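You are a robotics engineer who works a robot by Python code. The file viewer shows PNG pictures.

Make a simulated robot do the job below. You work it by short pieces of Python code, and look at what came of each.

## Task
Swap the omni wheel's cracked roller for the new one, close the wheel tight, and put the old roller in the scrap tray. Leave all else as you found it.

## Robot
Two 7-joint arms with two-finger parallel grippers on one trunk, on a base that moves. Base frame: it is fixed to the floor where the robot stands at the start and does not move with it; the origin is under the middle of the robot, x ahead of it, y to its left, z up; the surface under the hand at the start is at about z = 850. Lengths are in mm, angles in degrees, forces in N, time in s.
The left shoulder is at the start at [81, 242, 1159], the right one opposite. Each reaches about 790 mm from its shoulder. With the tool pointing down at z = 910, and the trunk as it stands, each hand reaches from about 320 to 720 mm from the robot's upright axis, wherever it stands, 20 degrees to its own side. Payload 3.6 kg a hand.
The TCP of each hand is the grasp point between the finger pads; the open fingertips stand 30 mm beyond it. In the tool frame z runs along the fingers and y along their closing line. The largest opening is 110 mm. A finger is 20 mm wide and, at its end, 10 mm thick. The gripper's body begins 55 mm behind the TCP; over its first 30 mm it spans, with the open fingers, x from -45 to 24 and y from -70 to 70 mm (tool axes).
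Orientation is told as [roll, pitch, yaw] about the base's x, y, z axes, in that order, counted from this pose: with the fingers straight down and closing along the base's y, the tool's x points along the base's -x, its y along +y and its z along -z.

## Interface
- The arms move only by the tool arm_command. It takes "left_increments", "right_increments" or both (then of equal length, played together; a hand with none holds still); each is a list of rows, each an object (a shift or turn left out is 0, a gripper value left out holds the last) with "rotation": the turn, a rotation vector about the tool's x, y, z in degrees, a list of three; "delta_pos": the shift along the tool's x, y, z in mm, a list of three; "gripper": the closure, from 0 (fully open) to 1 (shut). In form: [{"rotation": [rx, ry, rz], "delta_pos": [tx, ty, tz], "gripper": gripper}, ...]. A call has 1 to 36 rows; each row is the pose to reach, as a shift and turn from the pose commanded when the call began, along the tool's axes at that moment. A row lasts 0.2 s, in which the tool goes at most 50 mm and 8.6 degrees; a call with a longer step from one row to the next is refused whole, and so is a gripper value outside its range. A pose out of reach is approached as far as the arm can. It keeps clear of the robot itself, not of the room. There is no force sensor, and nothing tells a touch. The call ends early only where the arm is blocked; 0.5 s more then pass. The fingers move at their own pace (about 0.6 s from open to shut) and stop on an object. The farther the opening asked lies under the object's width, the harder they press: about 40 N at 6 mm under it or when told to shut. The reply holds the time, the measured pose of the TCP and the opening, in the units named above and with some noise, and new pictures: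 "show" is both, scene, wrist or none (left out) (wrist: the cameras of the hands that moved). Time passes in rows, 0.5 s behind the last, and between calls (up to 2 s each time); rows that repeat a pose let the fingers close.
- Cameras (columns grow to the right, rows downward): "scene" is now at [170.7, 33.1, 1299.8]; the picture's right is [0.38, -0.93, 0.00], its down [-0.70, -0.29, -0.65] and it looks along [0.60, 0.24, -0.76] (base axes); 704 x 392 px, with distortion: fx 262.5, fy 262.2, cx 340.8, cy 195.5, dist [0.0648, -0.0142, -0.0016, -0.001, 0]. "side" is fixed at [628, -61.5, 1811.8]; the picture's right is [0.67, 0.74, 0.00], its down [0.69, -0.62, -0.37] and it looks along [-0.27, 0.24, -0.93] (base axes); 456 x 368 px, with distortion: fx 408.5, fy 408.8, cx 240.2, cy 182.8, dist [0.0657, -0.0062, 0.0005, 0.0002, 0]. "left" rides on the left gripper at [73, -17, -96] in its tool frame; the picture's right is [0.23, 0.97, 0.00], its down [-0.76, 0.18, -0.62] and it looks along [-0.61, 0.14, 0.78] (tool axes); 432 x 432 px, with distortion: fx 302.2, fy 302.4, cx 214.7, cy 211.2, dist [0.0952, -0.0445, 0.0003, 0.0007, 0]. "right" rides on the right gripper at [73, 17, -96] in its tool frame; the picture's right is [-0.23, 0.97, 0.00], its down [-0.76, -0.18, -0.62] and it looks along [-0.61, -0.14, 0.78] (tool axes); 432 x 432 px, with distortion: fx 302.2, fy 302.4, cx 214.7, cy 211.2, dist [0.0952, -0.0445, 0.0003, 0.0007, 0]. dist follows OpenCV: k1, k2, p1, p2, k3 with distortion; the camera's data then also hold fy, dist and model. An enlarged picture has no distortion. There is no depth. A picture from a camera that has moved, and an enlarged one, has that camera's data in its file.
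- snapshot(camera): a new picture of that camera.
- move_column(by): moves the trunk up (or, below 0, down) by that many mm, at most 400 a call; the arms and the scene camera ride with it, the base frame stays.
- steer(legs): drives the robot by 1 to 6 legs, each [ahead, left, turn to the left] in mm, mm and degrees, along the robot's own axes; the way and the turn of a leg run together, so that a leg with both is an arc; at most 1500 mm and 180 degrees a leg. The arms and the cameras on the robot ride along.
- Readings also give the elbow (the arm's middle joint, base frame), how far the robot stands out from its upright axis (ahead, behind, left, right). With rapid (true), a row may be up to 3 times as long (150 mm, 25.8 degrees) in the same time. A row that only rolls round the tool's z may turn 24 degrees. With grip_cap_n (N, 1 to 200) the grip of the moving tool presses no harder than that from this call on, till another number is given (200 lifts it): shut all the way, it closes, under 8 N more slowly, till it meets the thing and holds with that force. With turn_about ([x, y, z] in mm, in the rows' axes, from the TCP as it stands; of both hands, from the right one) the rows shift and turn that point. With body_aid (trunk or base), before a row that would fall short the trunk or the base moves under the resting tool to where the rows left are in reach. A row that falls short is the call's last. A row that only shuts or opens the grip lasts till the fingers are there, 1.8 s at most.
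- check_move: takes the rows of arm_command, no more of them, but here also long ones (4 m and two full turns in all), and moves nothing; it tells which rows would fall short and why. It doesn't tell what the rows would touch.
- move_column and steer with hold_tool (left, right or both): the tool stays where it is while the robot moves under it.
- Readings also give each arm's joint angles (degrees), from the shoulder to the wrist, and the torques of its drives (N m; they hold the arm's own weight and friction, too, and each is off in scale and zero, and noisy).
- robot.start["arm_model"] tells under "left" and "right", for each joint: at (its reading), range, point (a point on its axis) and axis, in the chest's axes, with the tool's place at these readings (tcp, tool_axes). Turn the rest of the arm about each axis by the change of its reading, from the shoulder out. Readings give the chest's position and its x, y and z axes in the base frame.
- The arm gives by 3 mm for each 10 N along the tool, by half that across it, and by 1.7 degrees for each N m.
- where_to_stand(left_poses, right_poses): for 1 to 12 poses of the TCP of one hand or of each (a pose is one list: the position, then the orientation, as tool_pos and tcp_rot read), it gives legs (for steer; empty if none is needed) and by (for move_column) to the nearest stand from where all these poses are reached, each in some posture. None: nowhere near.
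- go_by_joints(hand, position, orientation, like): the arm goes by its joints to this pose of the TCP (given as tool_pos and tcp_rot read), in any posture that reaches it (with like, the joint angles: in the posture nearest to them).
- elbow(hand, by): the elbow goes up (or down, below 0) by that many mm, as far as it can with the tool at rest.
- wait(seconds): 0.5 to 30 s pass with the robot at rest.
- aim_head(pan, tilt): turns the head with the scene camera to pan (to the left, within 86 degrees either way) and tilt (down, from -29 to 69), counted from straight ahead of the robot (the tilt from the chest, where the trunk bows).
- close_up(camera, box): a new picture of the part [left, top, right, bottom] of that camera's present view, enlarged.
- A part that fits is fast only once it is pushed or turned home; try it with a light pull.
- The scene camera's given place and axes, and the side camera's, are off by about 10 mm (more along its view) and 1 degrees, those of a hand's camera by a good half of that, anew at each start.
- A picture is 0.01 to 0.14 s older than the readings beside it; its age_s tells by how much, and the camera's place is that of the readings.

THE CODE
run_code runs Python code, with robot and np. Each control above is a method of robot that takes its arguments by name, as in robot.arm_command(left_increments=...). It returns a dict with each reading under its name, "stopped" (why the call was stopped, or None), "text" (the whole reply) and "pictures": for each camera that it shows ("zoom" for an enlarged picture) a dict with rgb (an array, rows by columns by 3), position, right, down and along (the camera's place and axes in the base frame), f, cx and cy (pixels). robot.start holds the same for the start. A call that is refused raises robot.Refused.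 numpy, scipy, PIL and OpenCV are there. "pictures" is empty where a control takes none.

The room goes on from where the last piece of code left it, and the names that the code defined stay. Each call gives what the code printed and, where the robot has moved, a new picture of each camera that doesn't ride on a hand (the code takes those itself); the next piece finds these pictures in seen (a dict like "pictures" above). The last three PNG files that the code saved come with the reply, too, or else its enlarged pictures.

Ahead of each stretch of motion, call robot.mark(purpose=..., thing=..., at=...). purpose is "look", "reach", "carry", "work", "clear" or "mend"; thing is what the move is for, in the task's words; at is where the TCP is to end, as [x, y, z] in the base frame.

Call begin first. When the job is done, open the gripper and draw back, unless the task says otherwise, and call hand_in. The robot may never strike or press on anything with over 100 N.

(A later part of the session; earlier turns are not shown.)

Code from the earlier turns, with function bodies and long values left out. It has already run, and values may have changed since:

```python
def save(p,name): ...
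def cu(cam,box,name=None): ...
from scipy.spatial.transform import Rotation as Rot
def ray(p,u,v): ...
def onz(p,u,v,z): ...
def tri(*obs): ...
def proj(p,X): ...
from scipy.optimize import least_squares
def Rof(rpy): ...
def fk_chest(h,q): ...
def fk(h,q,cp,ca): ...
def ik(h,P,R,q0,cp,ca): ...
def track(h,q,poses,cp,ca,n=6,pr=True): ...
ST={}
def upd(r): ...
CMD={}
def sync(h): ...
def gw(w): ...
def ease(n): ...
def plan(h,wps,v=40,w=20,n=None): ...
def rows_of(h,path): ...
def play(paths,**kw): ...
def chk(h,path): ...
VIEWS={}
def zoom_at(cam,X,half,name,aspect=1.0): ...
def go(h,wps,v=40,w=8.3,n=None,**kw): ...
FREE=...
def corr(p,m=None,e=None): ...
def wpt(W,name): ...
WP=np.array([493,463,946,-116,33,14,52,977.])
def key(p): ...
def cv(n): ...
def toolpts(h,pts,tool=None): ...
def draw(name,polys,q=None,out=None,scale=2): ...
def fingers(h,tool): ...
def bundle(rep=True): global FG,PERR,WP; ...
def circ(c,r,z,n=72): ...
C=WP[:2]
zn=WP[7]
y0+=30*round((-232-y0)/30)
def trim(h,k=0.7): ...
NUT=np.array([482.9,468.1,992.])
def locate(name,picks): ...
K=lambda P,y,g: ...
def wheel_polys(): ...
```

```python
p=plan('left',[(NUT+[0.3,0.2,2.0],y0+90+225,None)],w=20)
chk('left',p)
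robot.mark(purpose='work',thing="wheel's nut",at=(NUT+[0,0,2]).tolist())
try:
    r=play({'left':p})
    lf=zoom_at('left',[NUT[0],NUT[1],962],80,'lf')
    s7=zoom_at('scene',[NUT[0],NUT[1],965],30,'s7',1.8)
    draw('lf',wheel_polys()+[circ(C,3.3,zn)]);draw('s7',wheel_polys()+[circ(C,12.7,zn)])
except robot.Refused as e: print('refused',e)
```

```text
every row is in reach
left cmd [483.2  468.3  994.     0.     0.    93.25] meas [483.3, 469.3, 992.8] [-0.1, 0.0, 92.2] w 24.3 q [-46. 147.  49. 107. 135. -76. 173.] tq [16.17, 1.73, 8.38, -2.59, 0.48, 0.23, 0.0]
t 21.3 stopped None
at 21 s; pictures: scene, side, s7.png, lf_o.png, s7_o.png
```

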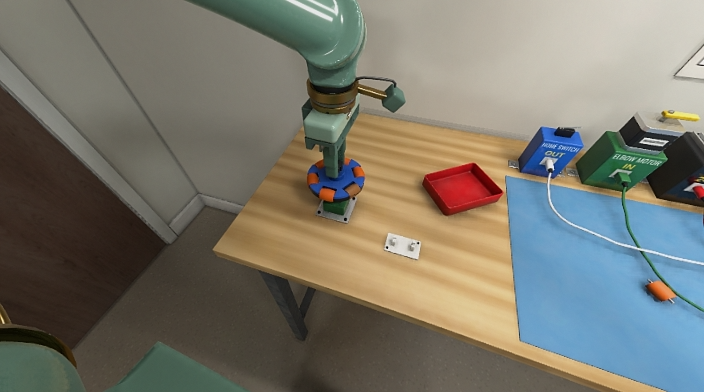

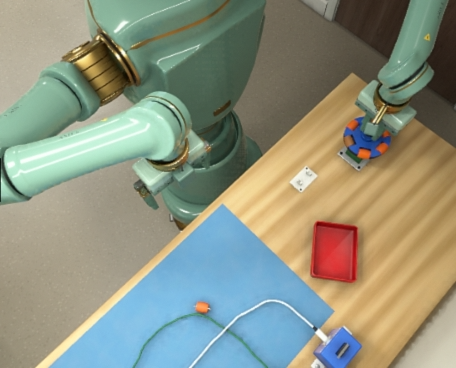

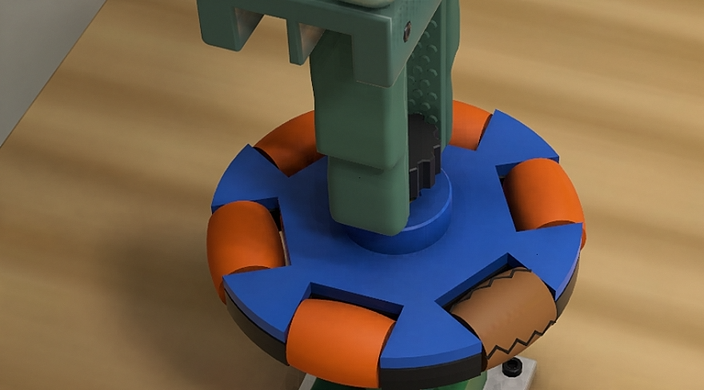

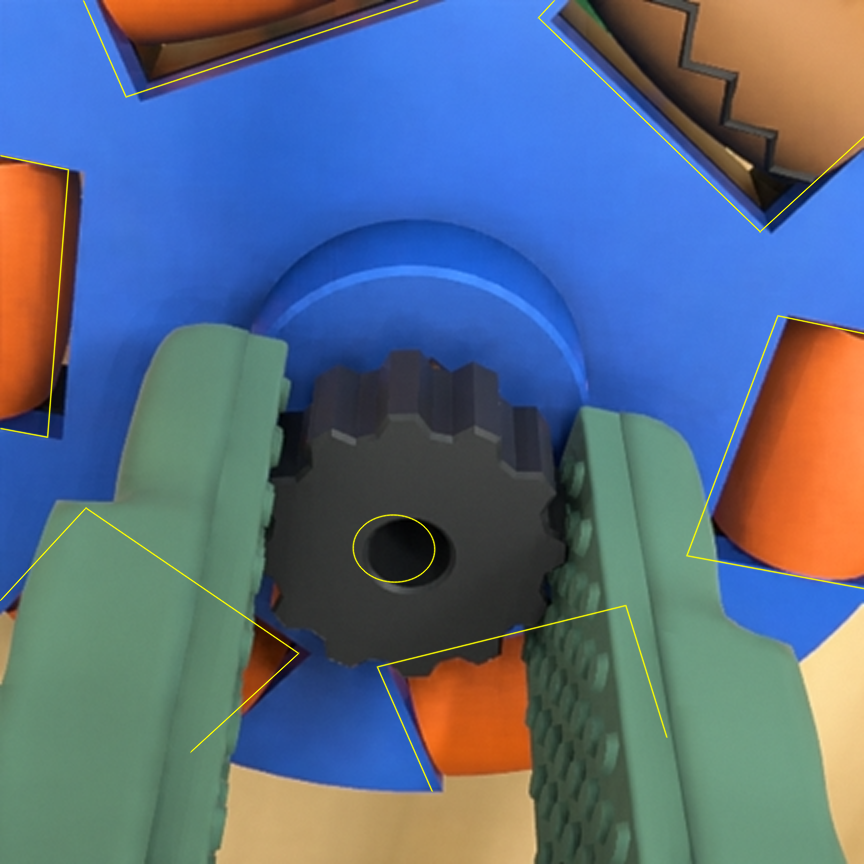

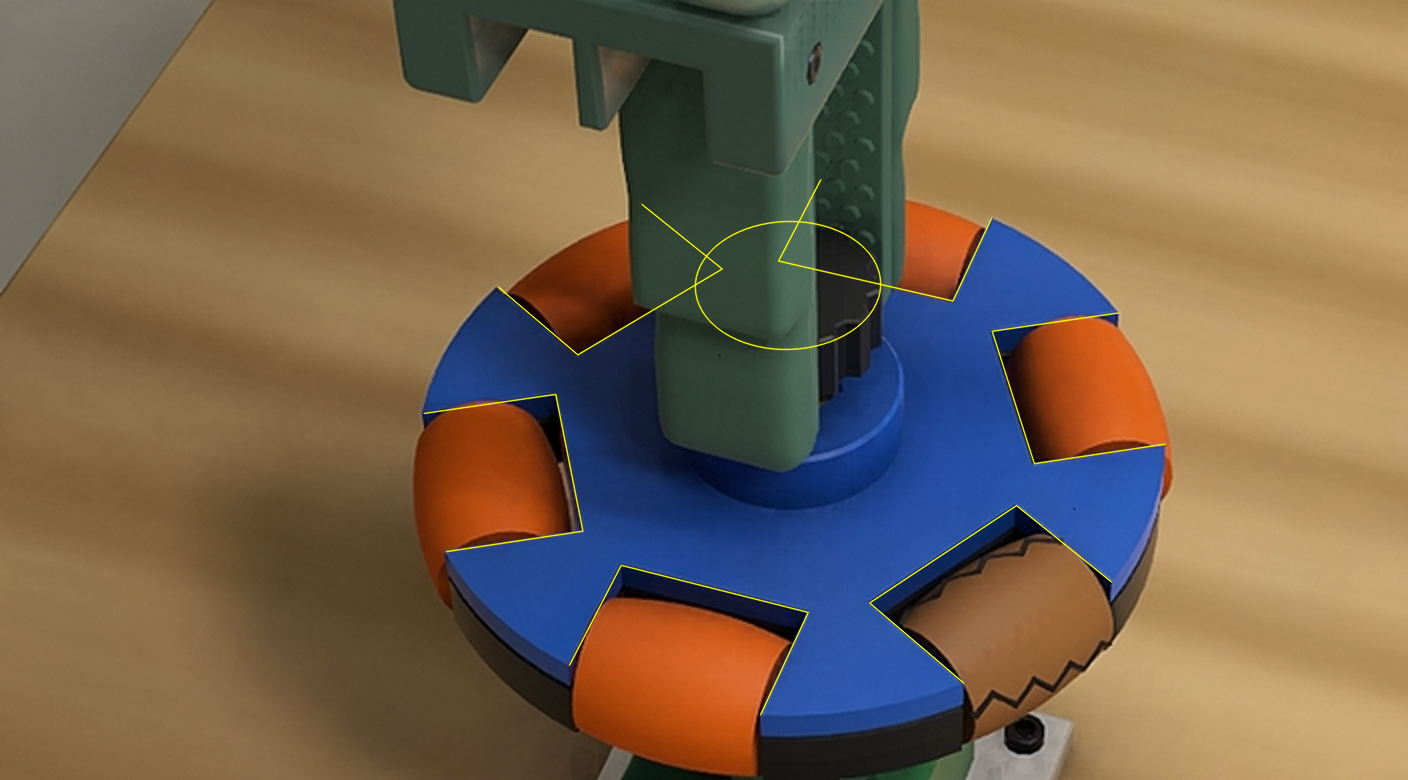

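```python
def nut_height(name,uv,picks):
    locate(name,picks);o,d=ray(cv(name),*uv)
    t=((C-o[:2])@d[:2])/(d[:2]@d[:2]);X=o+t*d;print('nut top on axis',X);return X
locate('lf',{'5i+':(70,49.7),'0i-':(277,8.5),'0i+':(385.5,115.5),'1i-':(394,159),'4i+':(41.5,86)}) if False else None
NC=np.array([483.0,468.1])
def regrip(yaw,z,wopen=35):
    c=CMD['left'];P=np.r_[NC,z]
    path=[K(c['p'],c['rpy'][2],gw(wopen))]
    path+=plan('left',[(P,yaw,gw(wopen))],w=23)
    for k in path: k[6]=gw(wopen)
    path+=[K(P,yaw,1.0)]
    return play({'left':path})
robot.mark(purpose='work',thing="wheel's nut",at=[483,468.1,996])
r=regrip(-237.8,993.0)
r=go('left',[(np.r_[NC,996.2],85.0,None)],w=22)
lg=zoom_at('left',[NUT[0],NUT[1],962],80,'lg')
s8=zoom_at('scene',[NUT[0],NUT[1],965],30,'s8',1.8)
draw('lg',wheel_polys()+[circ(C,3.3,zn)]);draw('s8',wheel_polys()+[circ(C,12.7,zn)])
```

```text
left cmd [ 483.   468.1  993.     0.     0.  -237.8] meas [482.5, 468.3, 994.1] [0.0, 0.0, 121.1] w 24.3 q [ -61.  140.   69.  107.  130.  -94. -147.] tq [14.61, 1.39, 7.62, -0.61, 0.43, 0.29, 0.08]
t 25.9 stopped None
left cmd [483.  468.1 996.2   0.    0.   85. ] meas [483.7, 468.7, 993.7] [0.2, 0.0, 83.9] w 24.3 q [-46. 147.  50. 107. 135. -76. 164.] tq [17.82, 1.22, 8.0, -3.51, 0.14, 0.06, 0.06]
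t 29.5 stopped None
at 29 s; pictures: scene, side, s8.png, lg_o.png, s8_o.png
```

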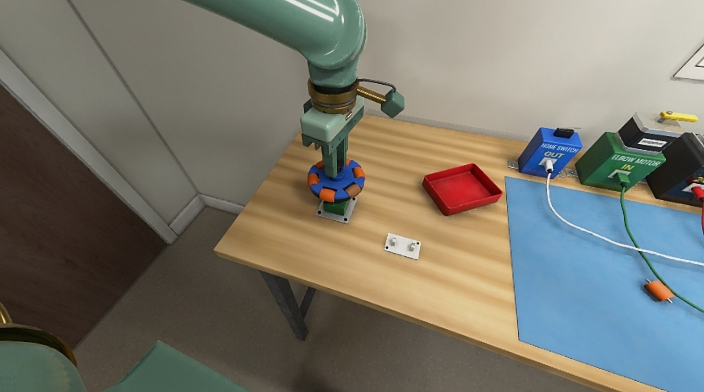

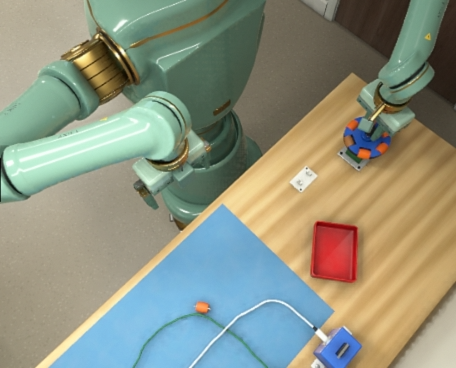

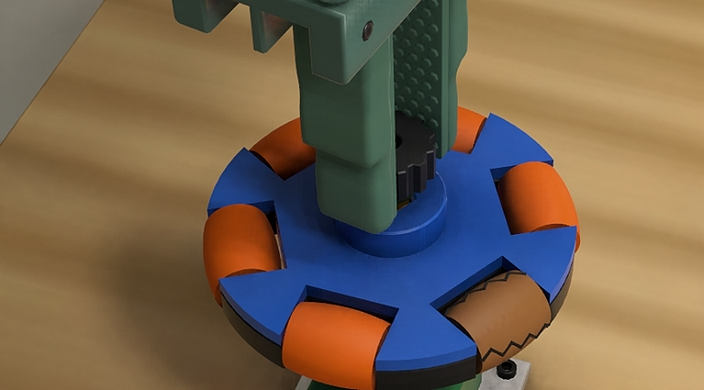

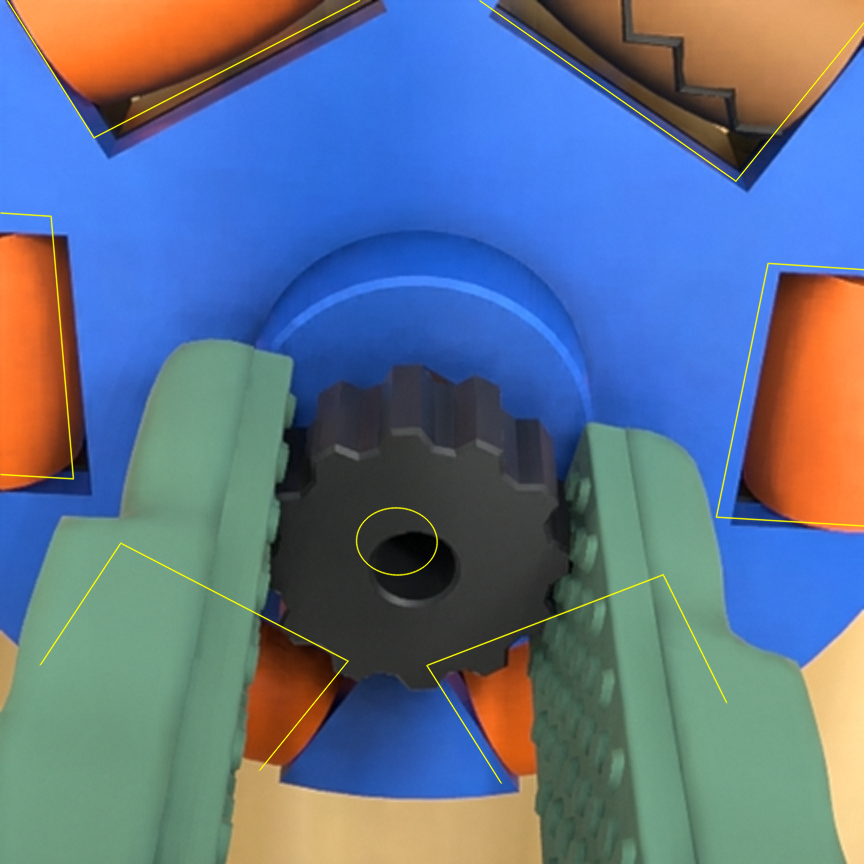

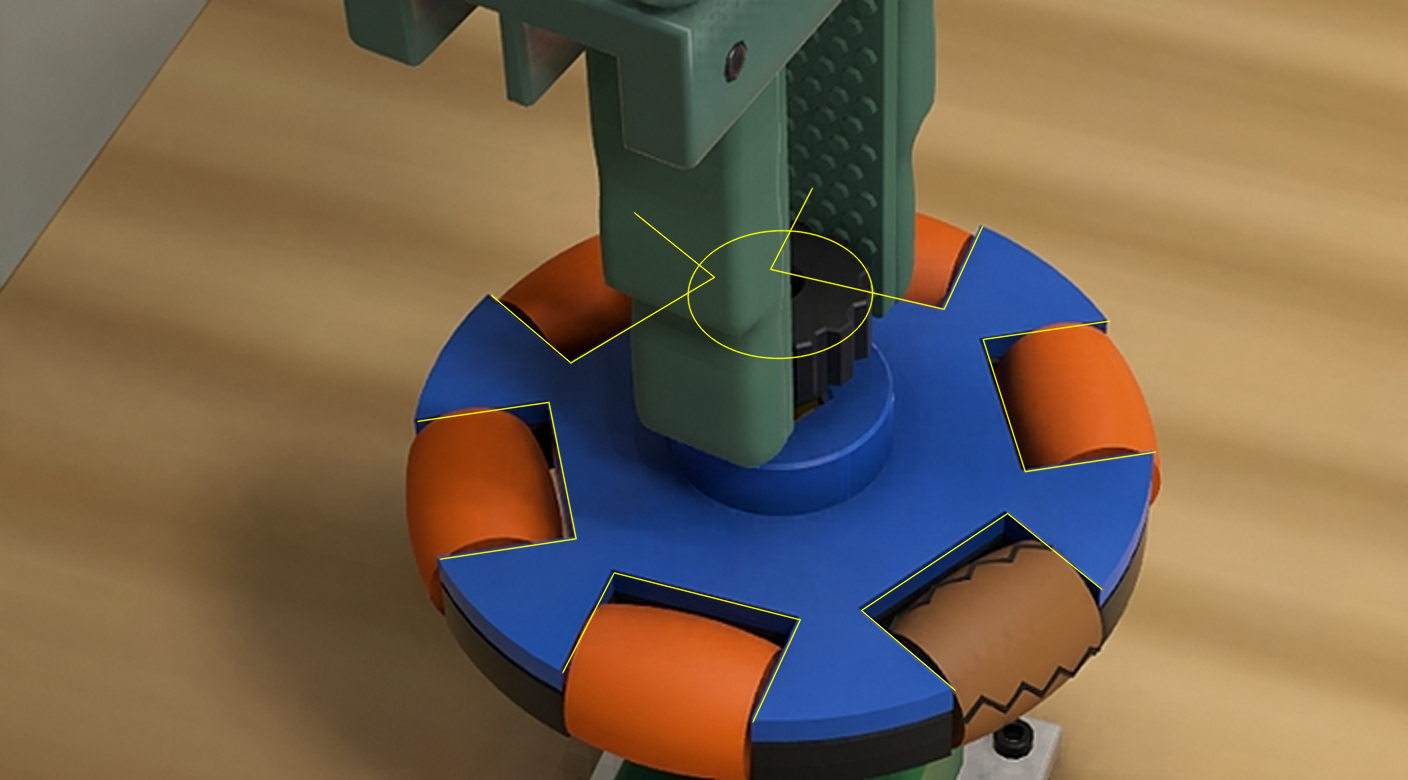

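```python
CMD['left']['rpy'][2]-=1.1
turned=637
r=regrip(-246.1,994.0)
r=go('left',[(np.r_[NC,997.2],83.9,None)],w=22);turned+=330
lh=zoom_at('left',[NUT[0],NUT[1],962],80,'lh')
s9=zoom_at('scene',[NUT[0],NUT[1],965],30,'s9',1.8)
draw('s9',wheel_polys()+[circ(C,12.7,zn)])
```

```text
left cmd [ 483.   468.1  994.     0.     0.  -246.1] meas [481.9, 468.9, 993.9] [0.1, 0.2, 113.6] w 24.3 q [ -62.  140.   70.  107.  130.  -94. -155.] tq [14.42, 0.55, 7.21, -1.45, 0.23, 0.05, -0.02]
t 33.8 stopped None
left cmd [483.  468.1 997.2   0.    0.   83.9] meas [483.2, 469.1, 994.9] [0.0, 0.0, 84.0] w 24.3 q [-46. 147.  49. 107. 135. -76. 164.] tq [16.88, 0.84, 8.21, -3.46, 0.18, 0.11, 0.04]
t 37.4 stopped None
at 37 s; pictures: scene, side, lh.png, s9.png, s9_o.png
```

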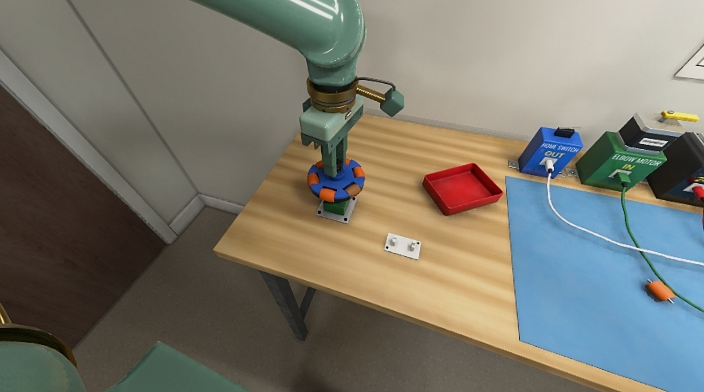

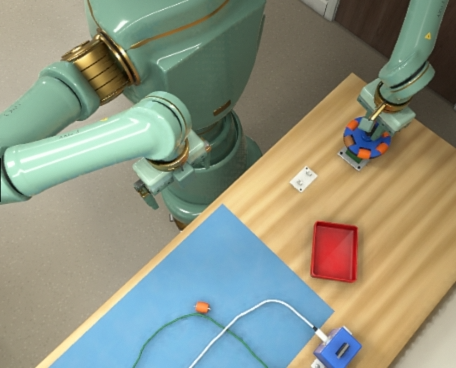

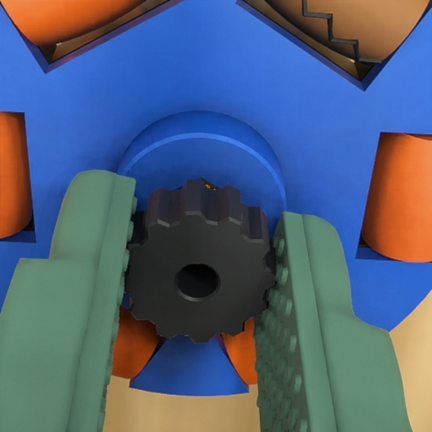

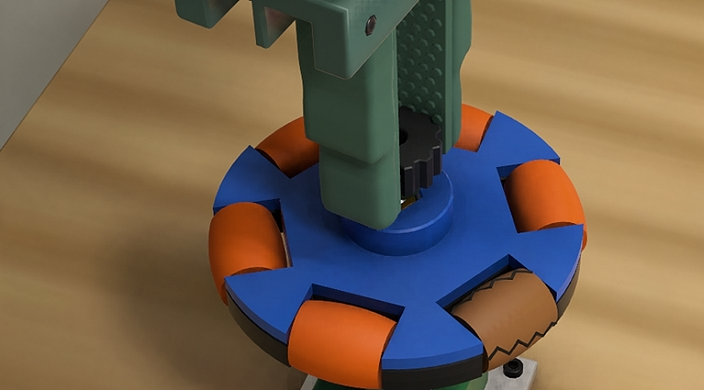

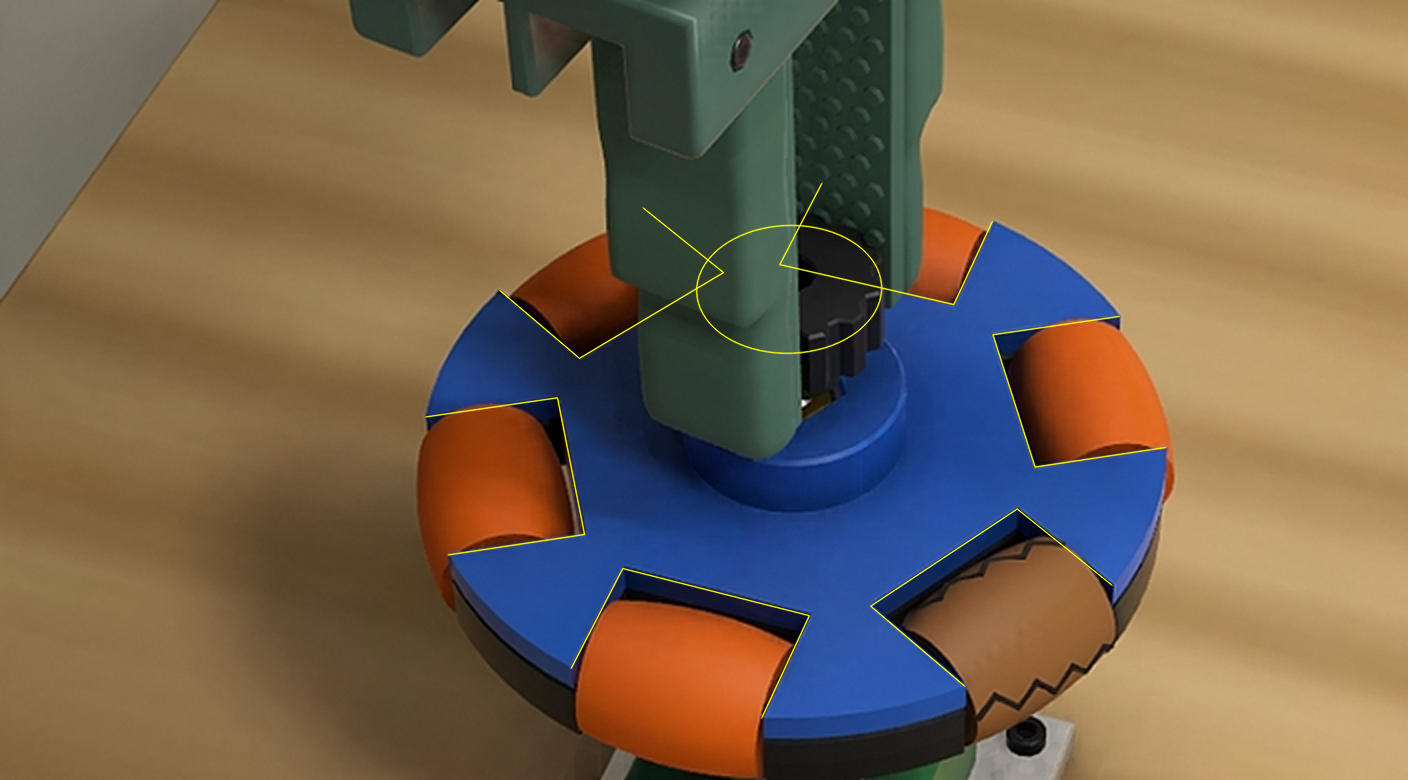

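```python
robot.mark(purpose='work',thing="wheel's nut",at=[483,468.1,998.2])
r=regrip(-246.1,995.0)
r=go('left',[(np.r_[NC,998.2],83.9,None)],w=22);turned+=330
li=zoom_at('left',[NUT[0],NUT[1],962],80,'li')
s10=zoom_at('scene',[NUT[0],NUT[1],965],30,'s10',1.8)
draw('s10',wheel_polys()+[circ(C,12.7,zn)])
```

```text
left cmd [ 483.   468.1  995.     0.     0.  -246.1] meas [482.1, 468.9, 995.0] [-0.2, 0.0, 113.5] w 24.3 q [ -60.  140.   70.  107.  131.  -94. -155.] tq [14.26, 0.87, 7.05, -1.02, 0.06, 0.17, 0.03]
t 41.9 stopped None
left cmd [483.  468.1 998.2   0.    0.   83.9] meas [482.8, 468.3, 996.5] [-0.1, 0.0, 83.6] w 24.3 q [-46. 147.  50. 107. 135. -77. 164.] tq [15.82, 1.59, 7.61, -2.65, 0.19, -0.03, -0.04]
t 45.6 stopped None
at 46 s; pictures: scene, side, li.png, s10.png, s10_o.png
```

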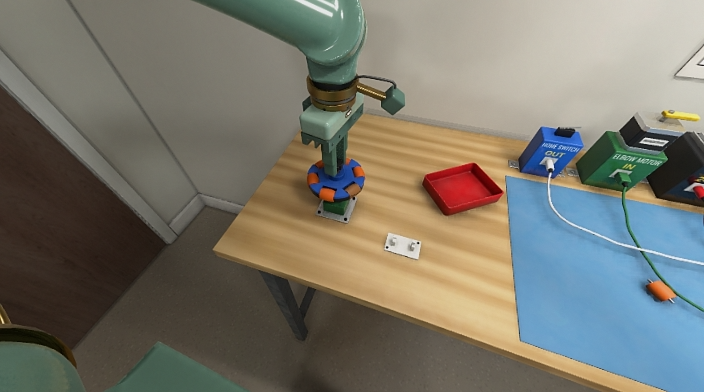

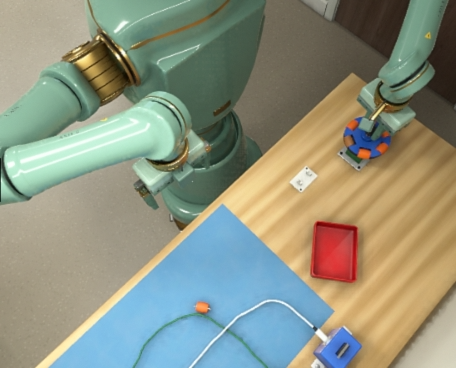

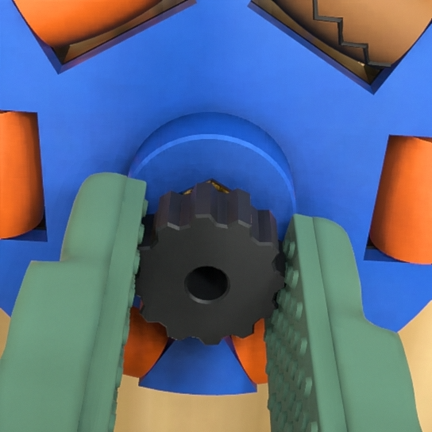

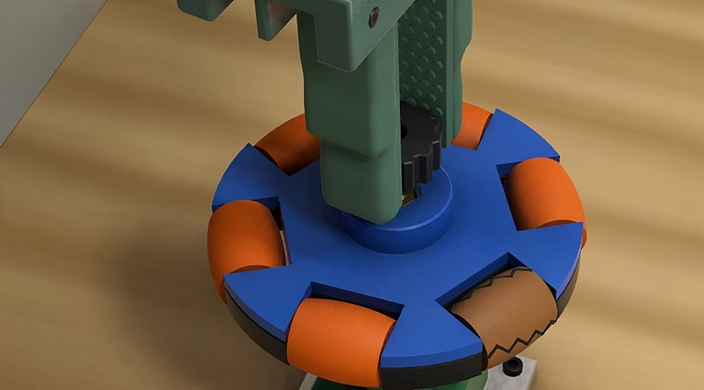

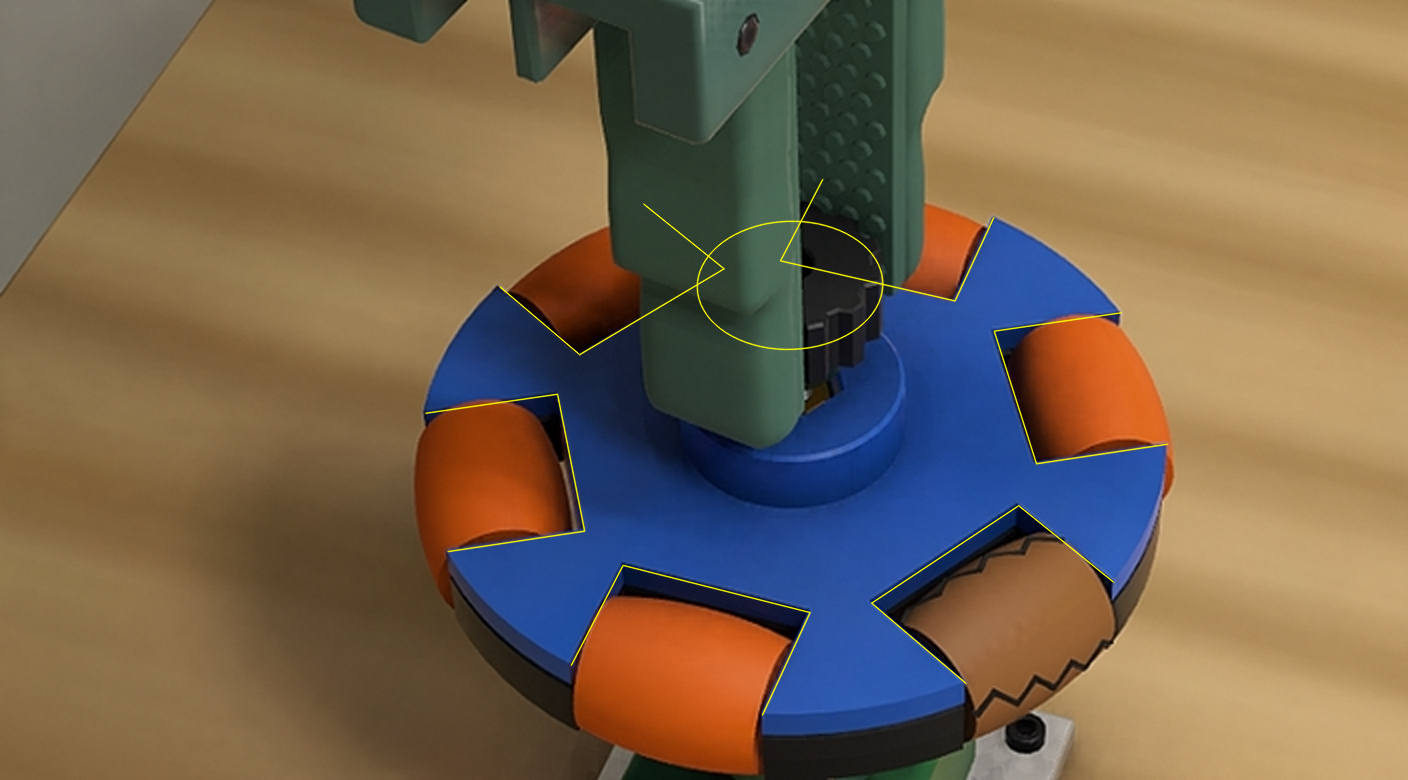

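```python
robot.mark(purpose='work',thing="wheel's nut",at=[483,468.1,1001])
r=go('left',[(np.r_[NC,1001.2],83.9,None)])
s11=zoom_at('scene',[NUT[0],NUT[1],965],30,'s11',1.8)
draw('s11',wheel_polys()+[circ(C,12.7,zn)])
```

```text
left cmd [ 483.   468.1 1001.2    0.     0.    83.9] meas [482.8, 468.4, 996.5] [-0.1, 0.0, 83.7] w 24.3 q [-45. 147.  50. 108. 135. -77. 164.] tq [19.86, 0.1, 8.77, -3.11, 0.2, -0.39, -0.02]
t 46.1 stopped None
at 46 s; pictures: scene, side, s11.png, s11_o.png
```

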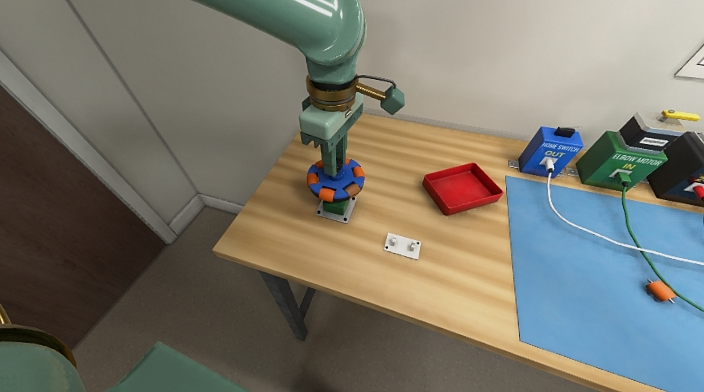

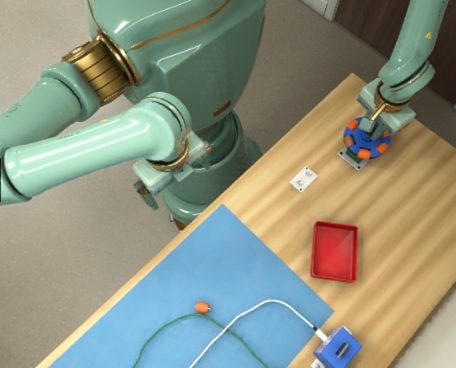

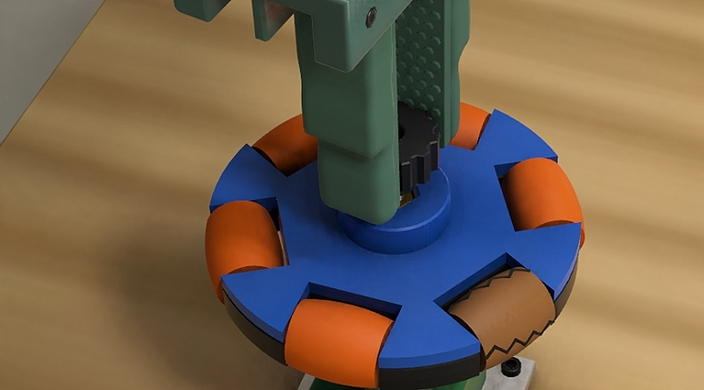

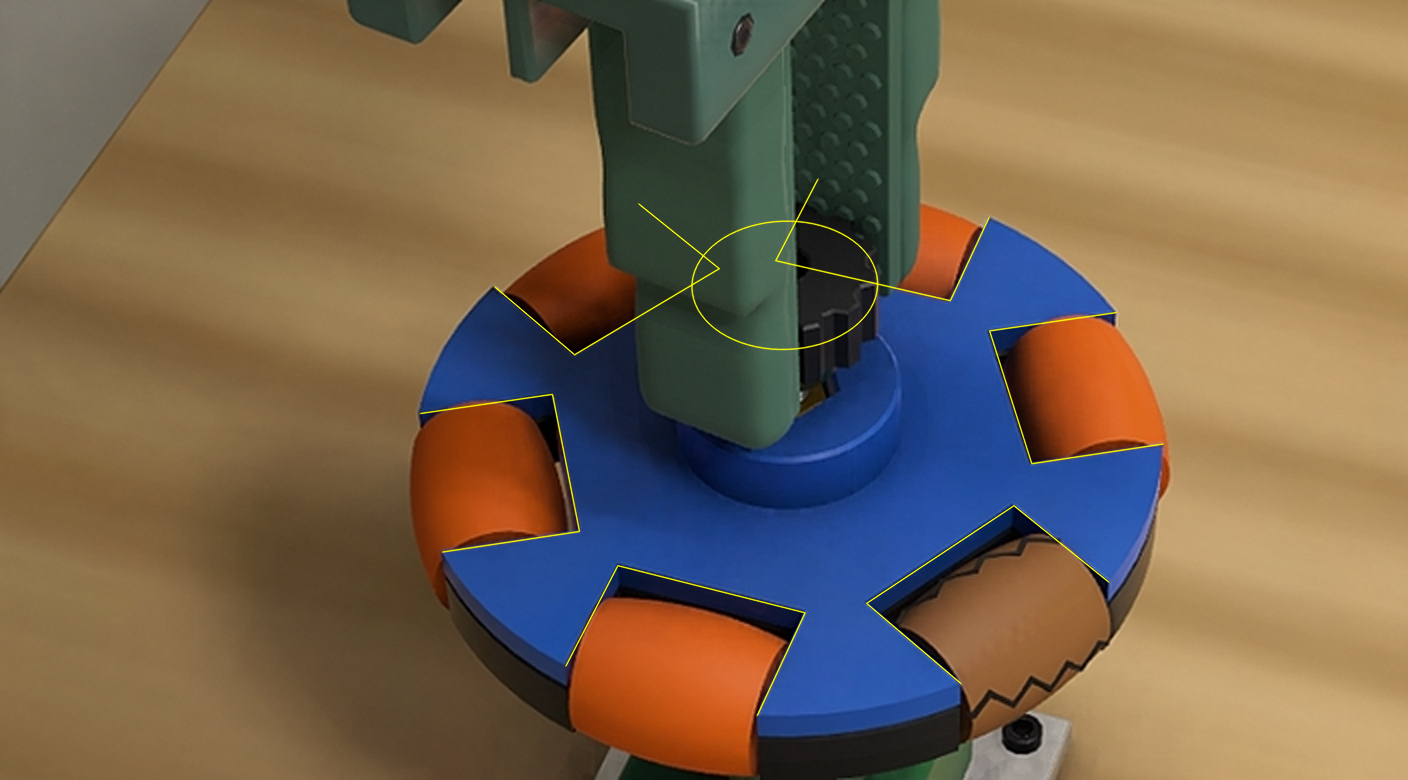

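```python
def regrip(yaw,z,wopen=35):
    c=CMD['left'];P=np.r_[NC,z]
    path=[K(P,c['rpy'][2],gw(wopen))]
    n=int(np.ceil(abs(yaw-c['rpy'][2])/23))+1
    path+=[K(P,c['rpy'][2]+s*(yaw-c['rpy'][2]),gw(wopen)) for s in ease(n)]
    path+=[K(P,yaw,1.0)]
    return play({'left':path})
robot.mark(purpose='work',thing="wheel's nut",at=[483,468.1,999.5])
r=regrip(-246.1,996.0)
r=go('left',[(np.r_[NC,999.7],83.9,None)],w=22);turned+=330
lj=zoom_at('left',[NUT[0],NUT[1],962],80,'lj')
s12=zoom_at('scene',[NUT[0],NUT[1],965],30,'s12',1.8)
draw('s12',wheel_polys()+[circ(C,12.7,zn)])
```

```text
left cmd [ 483.   468.1  996.     0.     0.  -246.1] meas [482.3, 466.8, 996.1] [0.2, 0.1, 113.7] w 24.3 q [ -60.  140.   70.  107.  131.  -94. -154.] tq [15.32, -0.25, 7.29, -0.62, 0.12, -0.13, 0.14]
t 50.4 stopped None
left cmd [483.  468.1 999.7   0.    0.   83.9] meas [482.1, 468.5, 999.3] [0.0, 0.1, 84.0] w 24.3 q [-45. 147.  50. 107. 136. -77. 164.] tq [14.96, 1.31, 6.21, -2.41, -0.1, 0.07, 0.06]
t 54.1 stopped None
at 54 s; pictures: scene, side, lj.png, s12.png, s12_o.png
```

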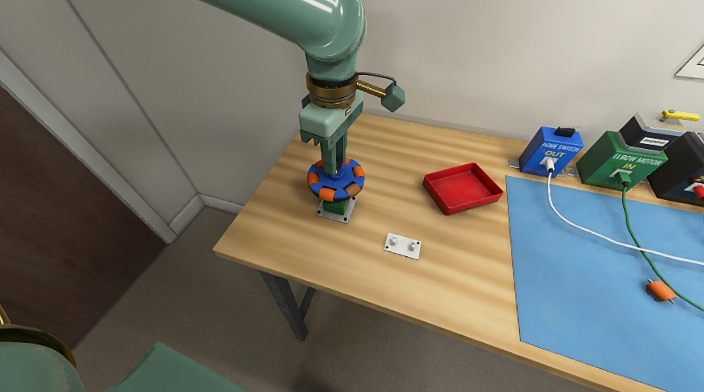

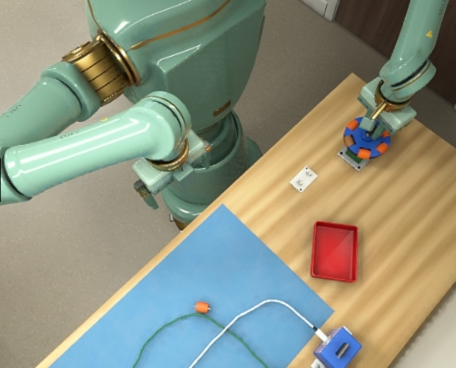

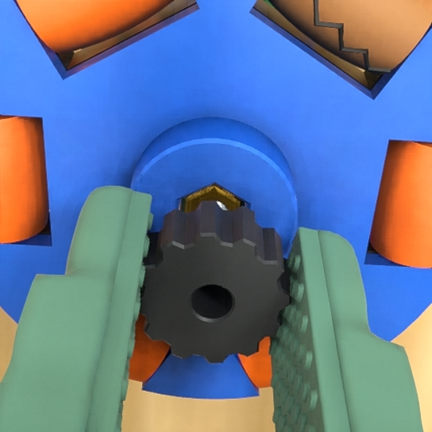

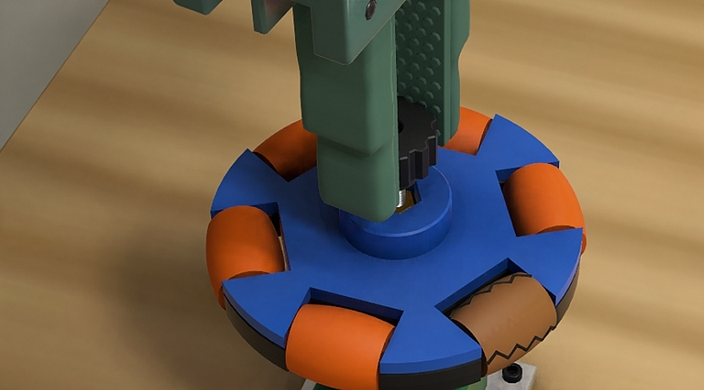

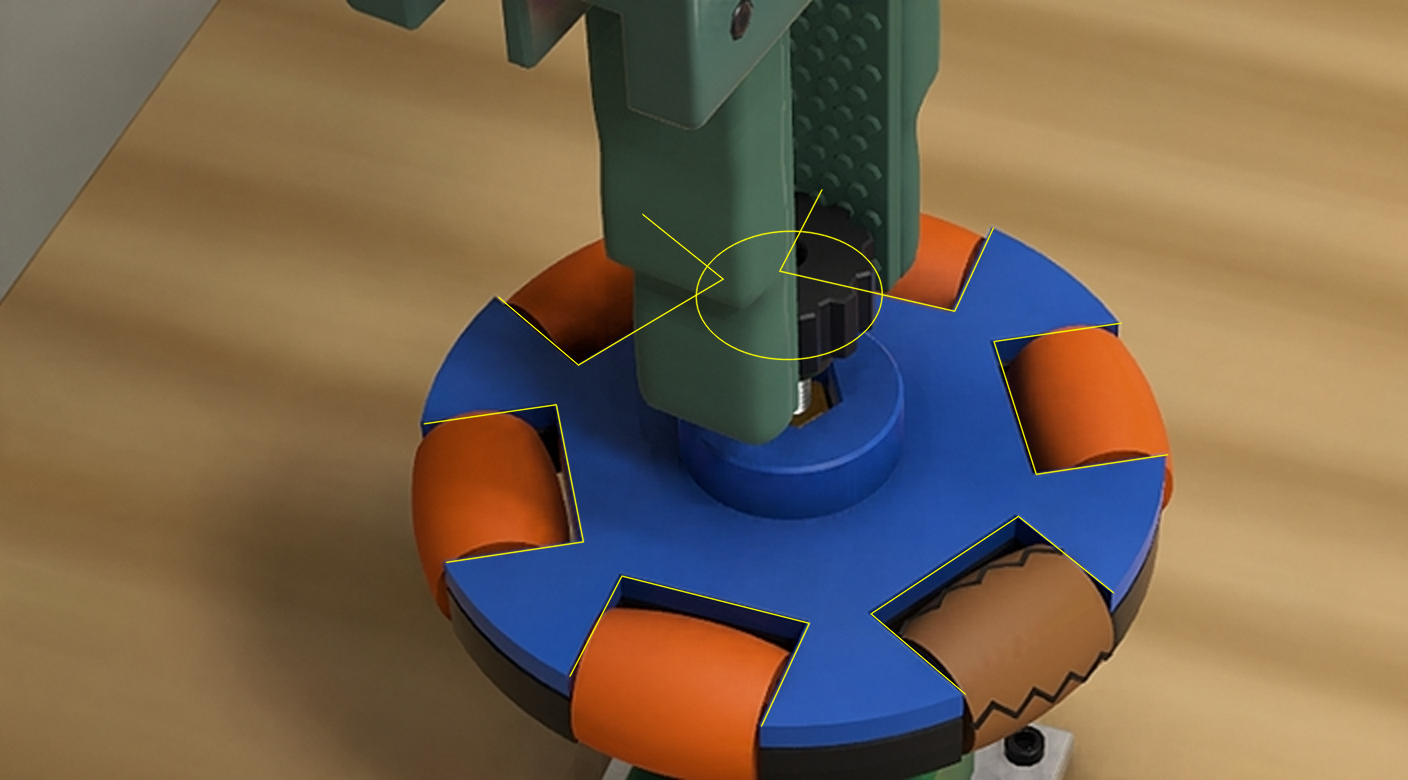

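```python
NP_=np.array([640.,450.,884.5])
p=plan('left',[(np.r_[NC,1018],83.9,None),([510,465,1030],83.9,None),([600,454,1010],83.9,None),([635,450.5,960],83.9,None),([640,450,915],83.9,None),([640,450,894],83.9,None)],v=[14,30,40,40,30,16],w=8.3)
chk('left',p+[K(NP_,83.9,1)])
robot.mark(purpose='carry',thing="wheel's nut",at=NP_.tolist())
r=play({'left':p})
s13=zoom_at('scene',[NUT[0],NUT[1],955],28,'s13',1.8)
s14=zoom_at('scene',[640,450,865],20,'s14',1.8)
lk=zoom_at('left',[640,450,865],90,'lk')
```

```text
left hand would fall short: row 4, 5, 6, 7, 8, 9, 10, 11 (row 4: joint 1, 2, 7 at its end (1 is at the shoulder); short by 6.0 mm and 0.0 degrees; another posture of the arm reaches the last pose; with body_aid the robot looks for a place from which the rows are in reach)
left cmd [640.  450.  894.    0.    0.   83.9] meas [547.1, 458.9, 1021.8] [-0.1, -0.1, 83.8] w 24.3 q [ -66.  147.   79.   88.  136. -106.  171.] tq [17.16, 0.49, 7.02, -0.97, -0.08, 0.12, 0.05]
t 55.3 stopped None
at 55 s; pictures: scene, side, s13.png, s14.png, lk.png
```

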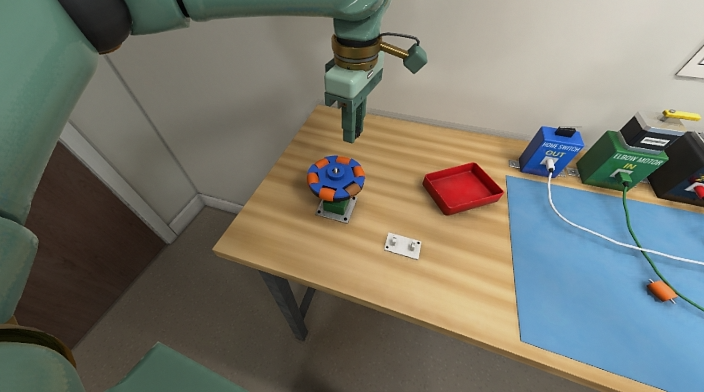

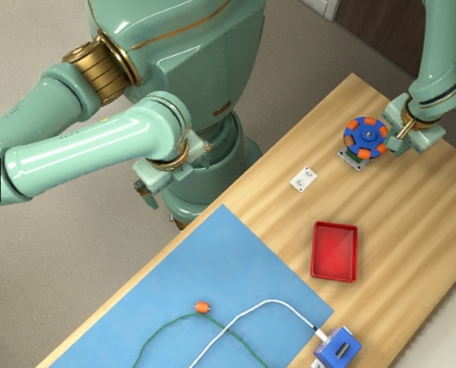

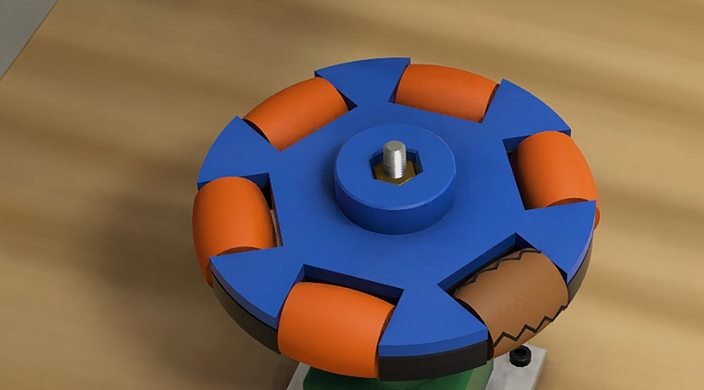

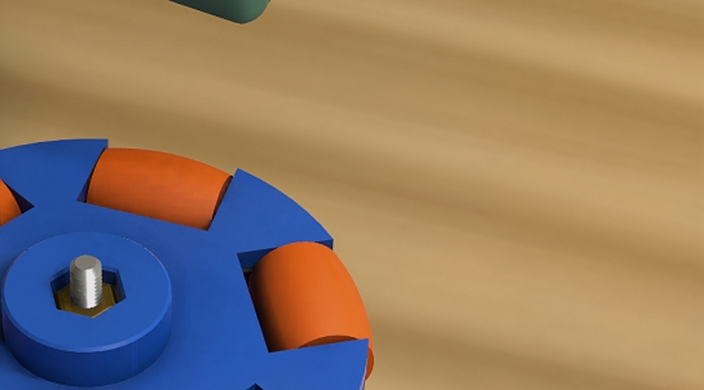

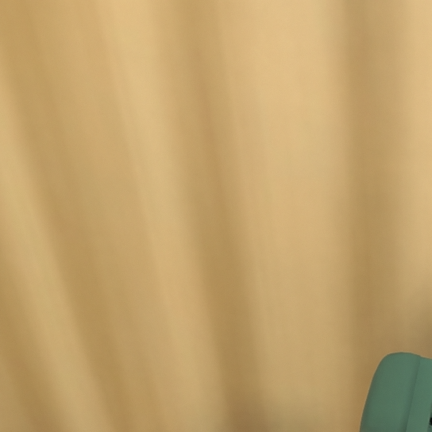

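```python
sync('left');print(CMD['left'],ST['chest position'])
def ok(h,path):
    t=robot.check_move(**{h+'_increments':rows_of(h,path)})['text'];return t.startswith('every row'),t
for P,y in [((640,450),30),((620,500),30),((600,540),40),((580,560),45),((560,580),60),((590,570),50),((610,560),40),((520,600),60),((400,565),60),((410,570),50)]:
    p=plan('left',[([P[0],P[1],1000],y,None),([P[0],P[1],882],y,None)],w=8.3)
    print(P,y,ok('left',p)[1][:170])
```

```text
{'p': array([ 547.1,  458.9, 1021.8]), 'rpy': array([-0.1, -0.1, 83.8]), 'g': 1.0} [63.4, 289.9, 1160.7]
(640, 450) 30 left hand would fall short: row 1, 2, 3, 4, 5, 6, 7, 8, 9, 10, 11 (row 1: joint 1, 2 at its end (1 is at the shoulder); short by 5.0 mm and 2.0 degrees; another posture o
(620, 500) 30 left hand would fall short: row 3, 4, 5, 6, 7, 8, 9, 10, 11 (row 3: joint 1, 2 at its end (1 is at the shoulder); short by 13.0 mm and 8.0 degrees; another posture of the
(600, 540) 40 left hand would fall short: row 9, 10 (row 9: joint 1, 2 at its end (1 is at the shoulder); short by 38.0 mm and 0.0 degrees; another posture of the arm reaches the last 
(580, 560) 45 every row is in reach
(560, 580) 60 every row is in reach
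(590, 570) 50 every row is in reach
(610, 560) 40 left hand would fall short: row 9, 10 (row 9: joint 1, 2 at its end (1 is at the shoulder); short by 38.0 mm and 0.0 degrees; another posture of the arm reaches the last 
(520, 600) 60 every row is in reach
(400, 565) 60 every row is in reach
(410, 570) 50 every row is in reach
at 55 s; pictures: scene, side
```

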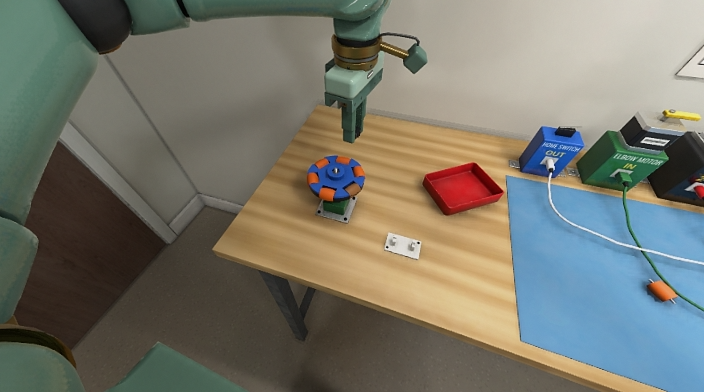

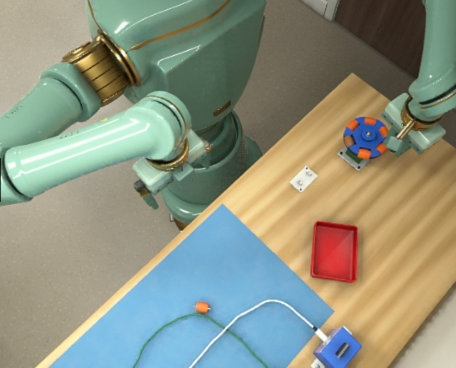

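```python
def gochk(h,wps,v=40,w=8.3,n=None,extra=None,**kw):
    p=plan(h,wps,v,w,n)
    good,t=ok(h,p+(extra or []))
    if not good: raise RuntimeError(t)
    return play({h:p},**kw)
NP_=np.array([580.,568.,884.5]);YN=70
robot.mark(purpose='carry',thing="wheel's nut",at=NP_.tolist())
r=gochk('left',[([572,545,1005],YN+4,None),([580,568,950],YN,None),([580,568,910],YN,None),([580,568,892],YN,None)],v=[40,40,30,14],extra=[K(NP_-[0,0,3],YN,1)])
lk=zoom_at('left',[580,568,865],90,'lk')
sd1=zoom_at('side',[580,568,865],30,'sd1',1.24)
s14=zoom_at('scene',[580,568,875],25,'s14',1.8)
```

```text
left cmd [580. 568. 892.   0.   0.  70.] meas [580.1, 569.9, 891.7] [-0.4, 0.4, 69.8] w 24.3 q [-68. 144.  53.  78. 129. -75. 125.] tq [18.1, 0.34, 6.13, -1.98, -0.09, 0.07, 0.07]
t 57.2 stopped None
at 57 s; pictures: scene, side, lk.png, sd1.png, s14.png
```

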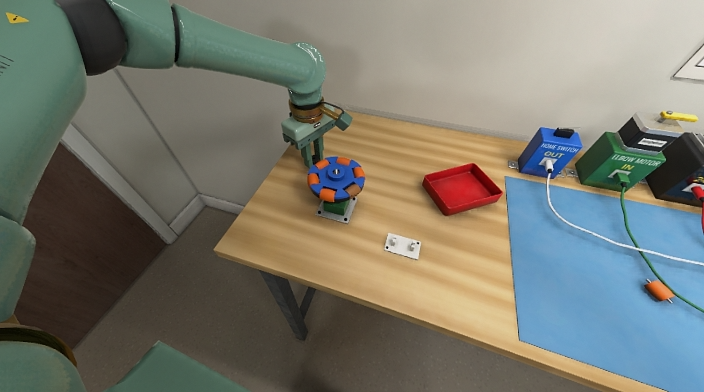

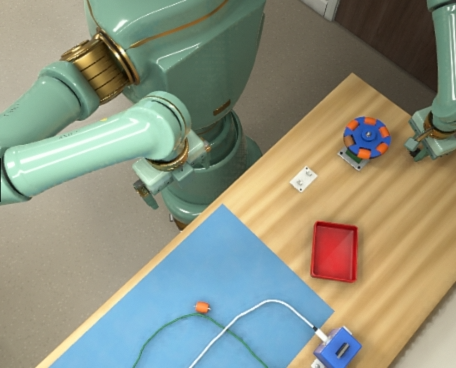

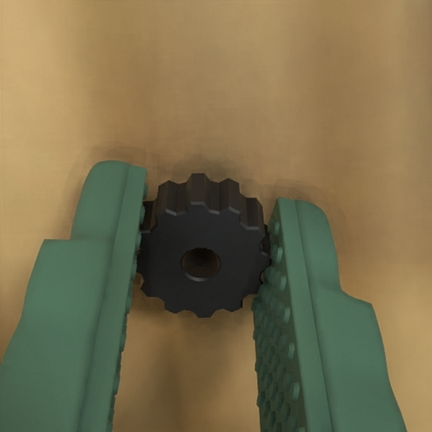

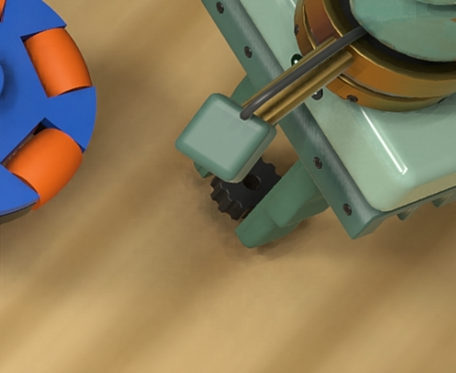

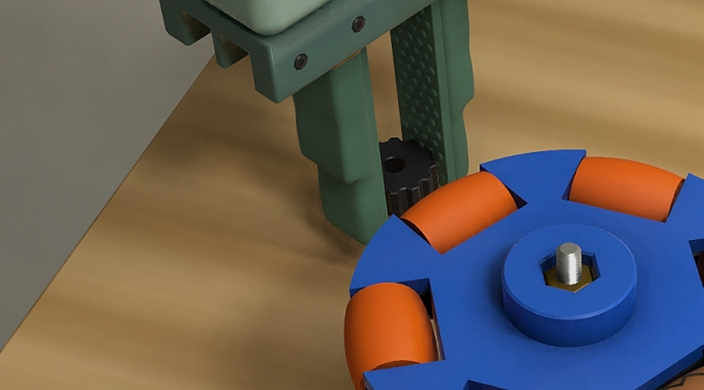

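```python
r=gochk('left',[([580,568,883.3],YN,None)],n=2)
ll=zoom_at('left',[580,568,865],90,'ll')
```

```text
left cmd [580.  568.  883.3   0.    0.   70. ] meas [580.9, 570.1, 883.7] [-0.4, 0.2, 69.9] w 24.3 q [-68. 145.  50.  77. 130. -72. 124.] tq [16.26, 1.13, 4.73, -2.06, -0.1, -0.03, -0.02]
t 58.0 stopped None
at 58 s; pictures: scene, side, ll.png
```

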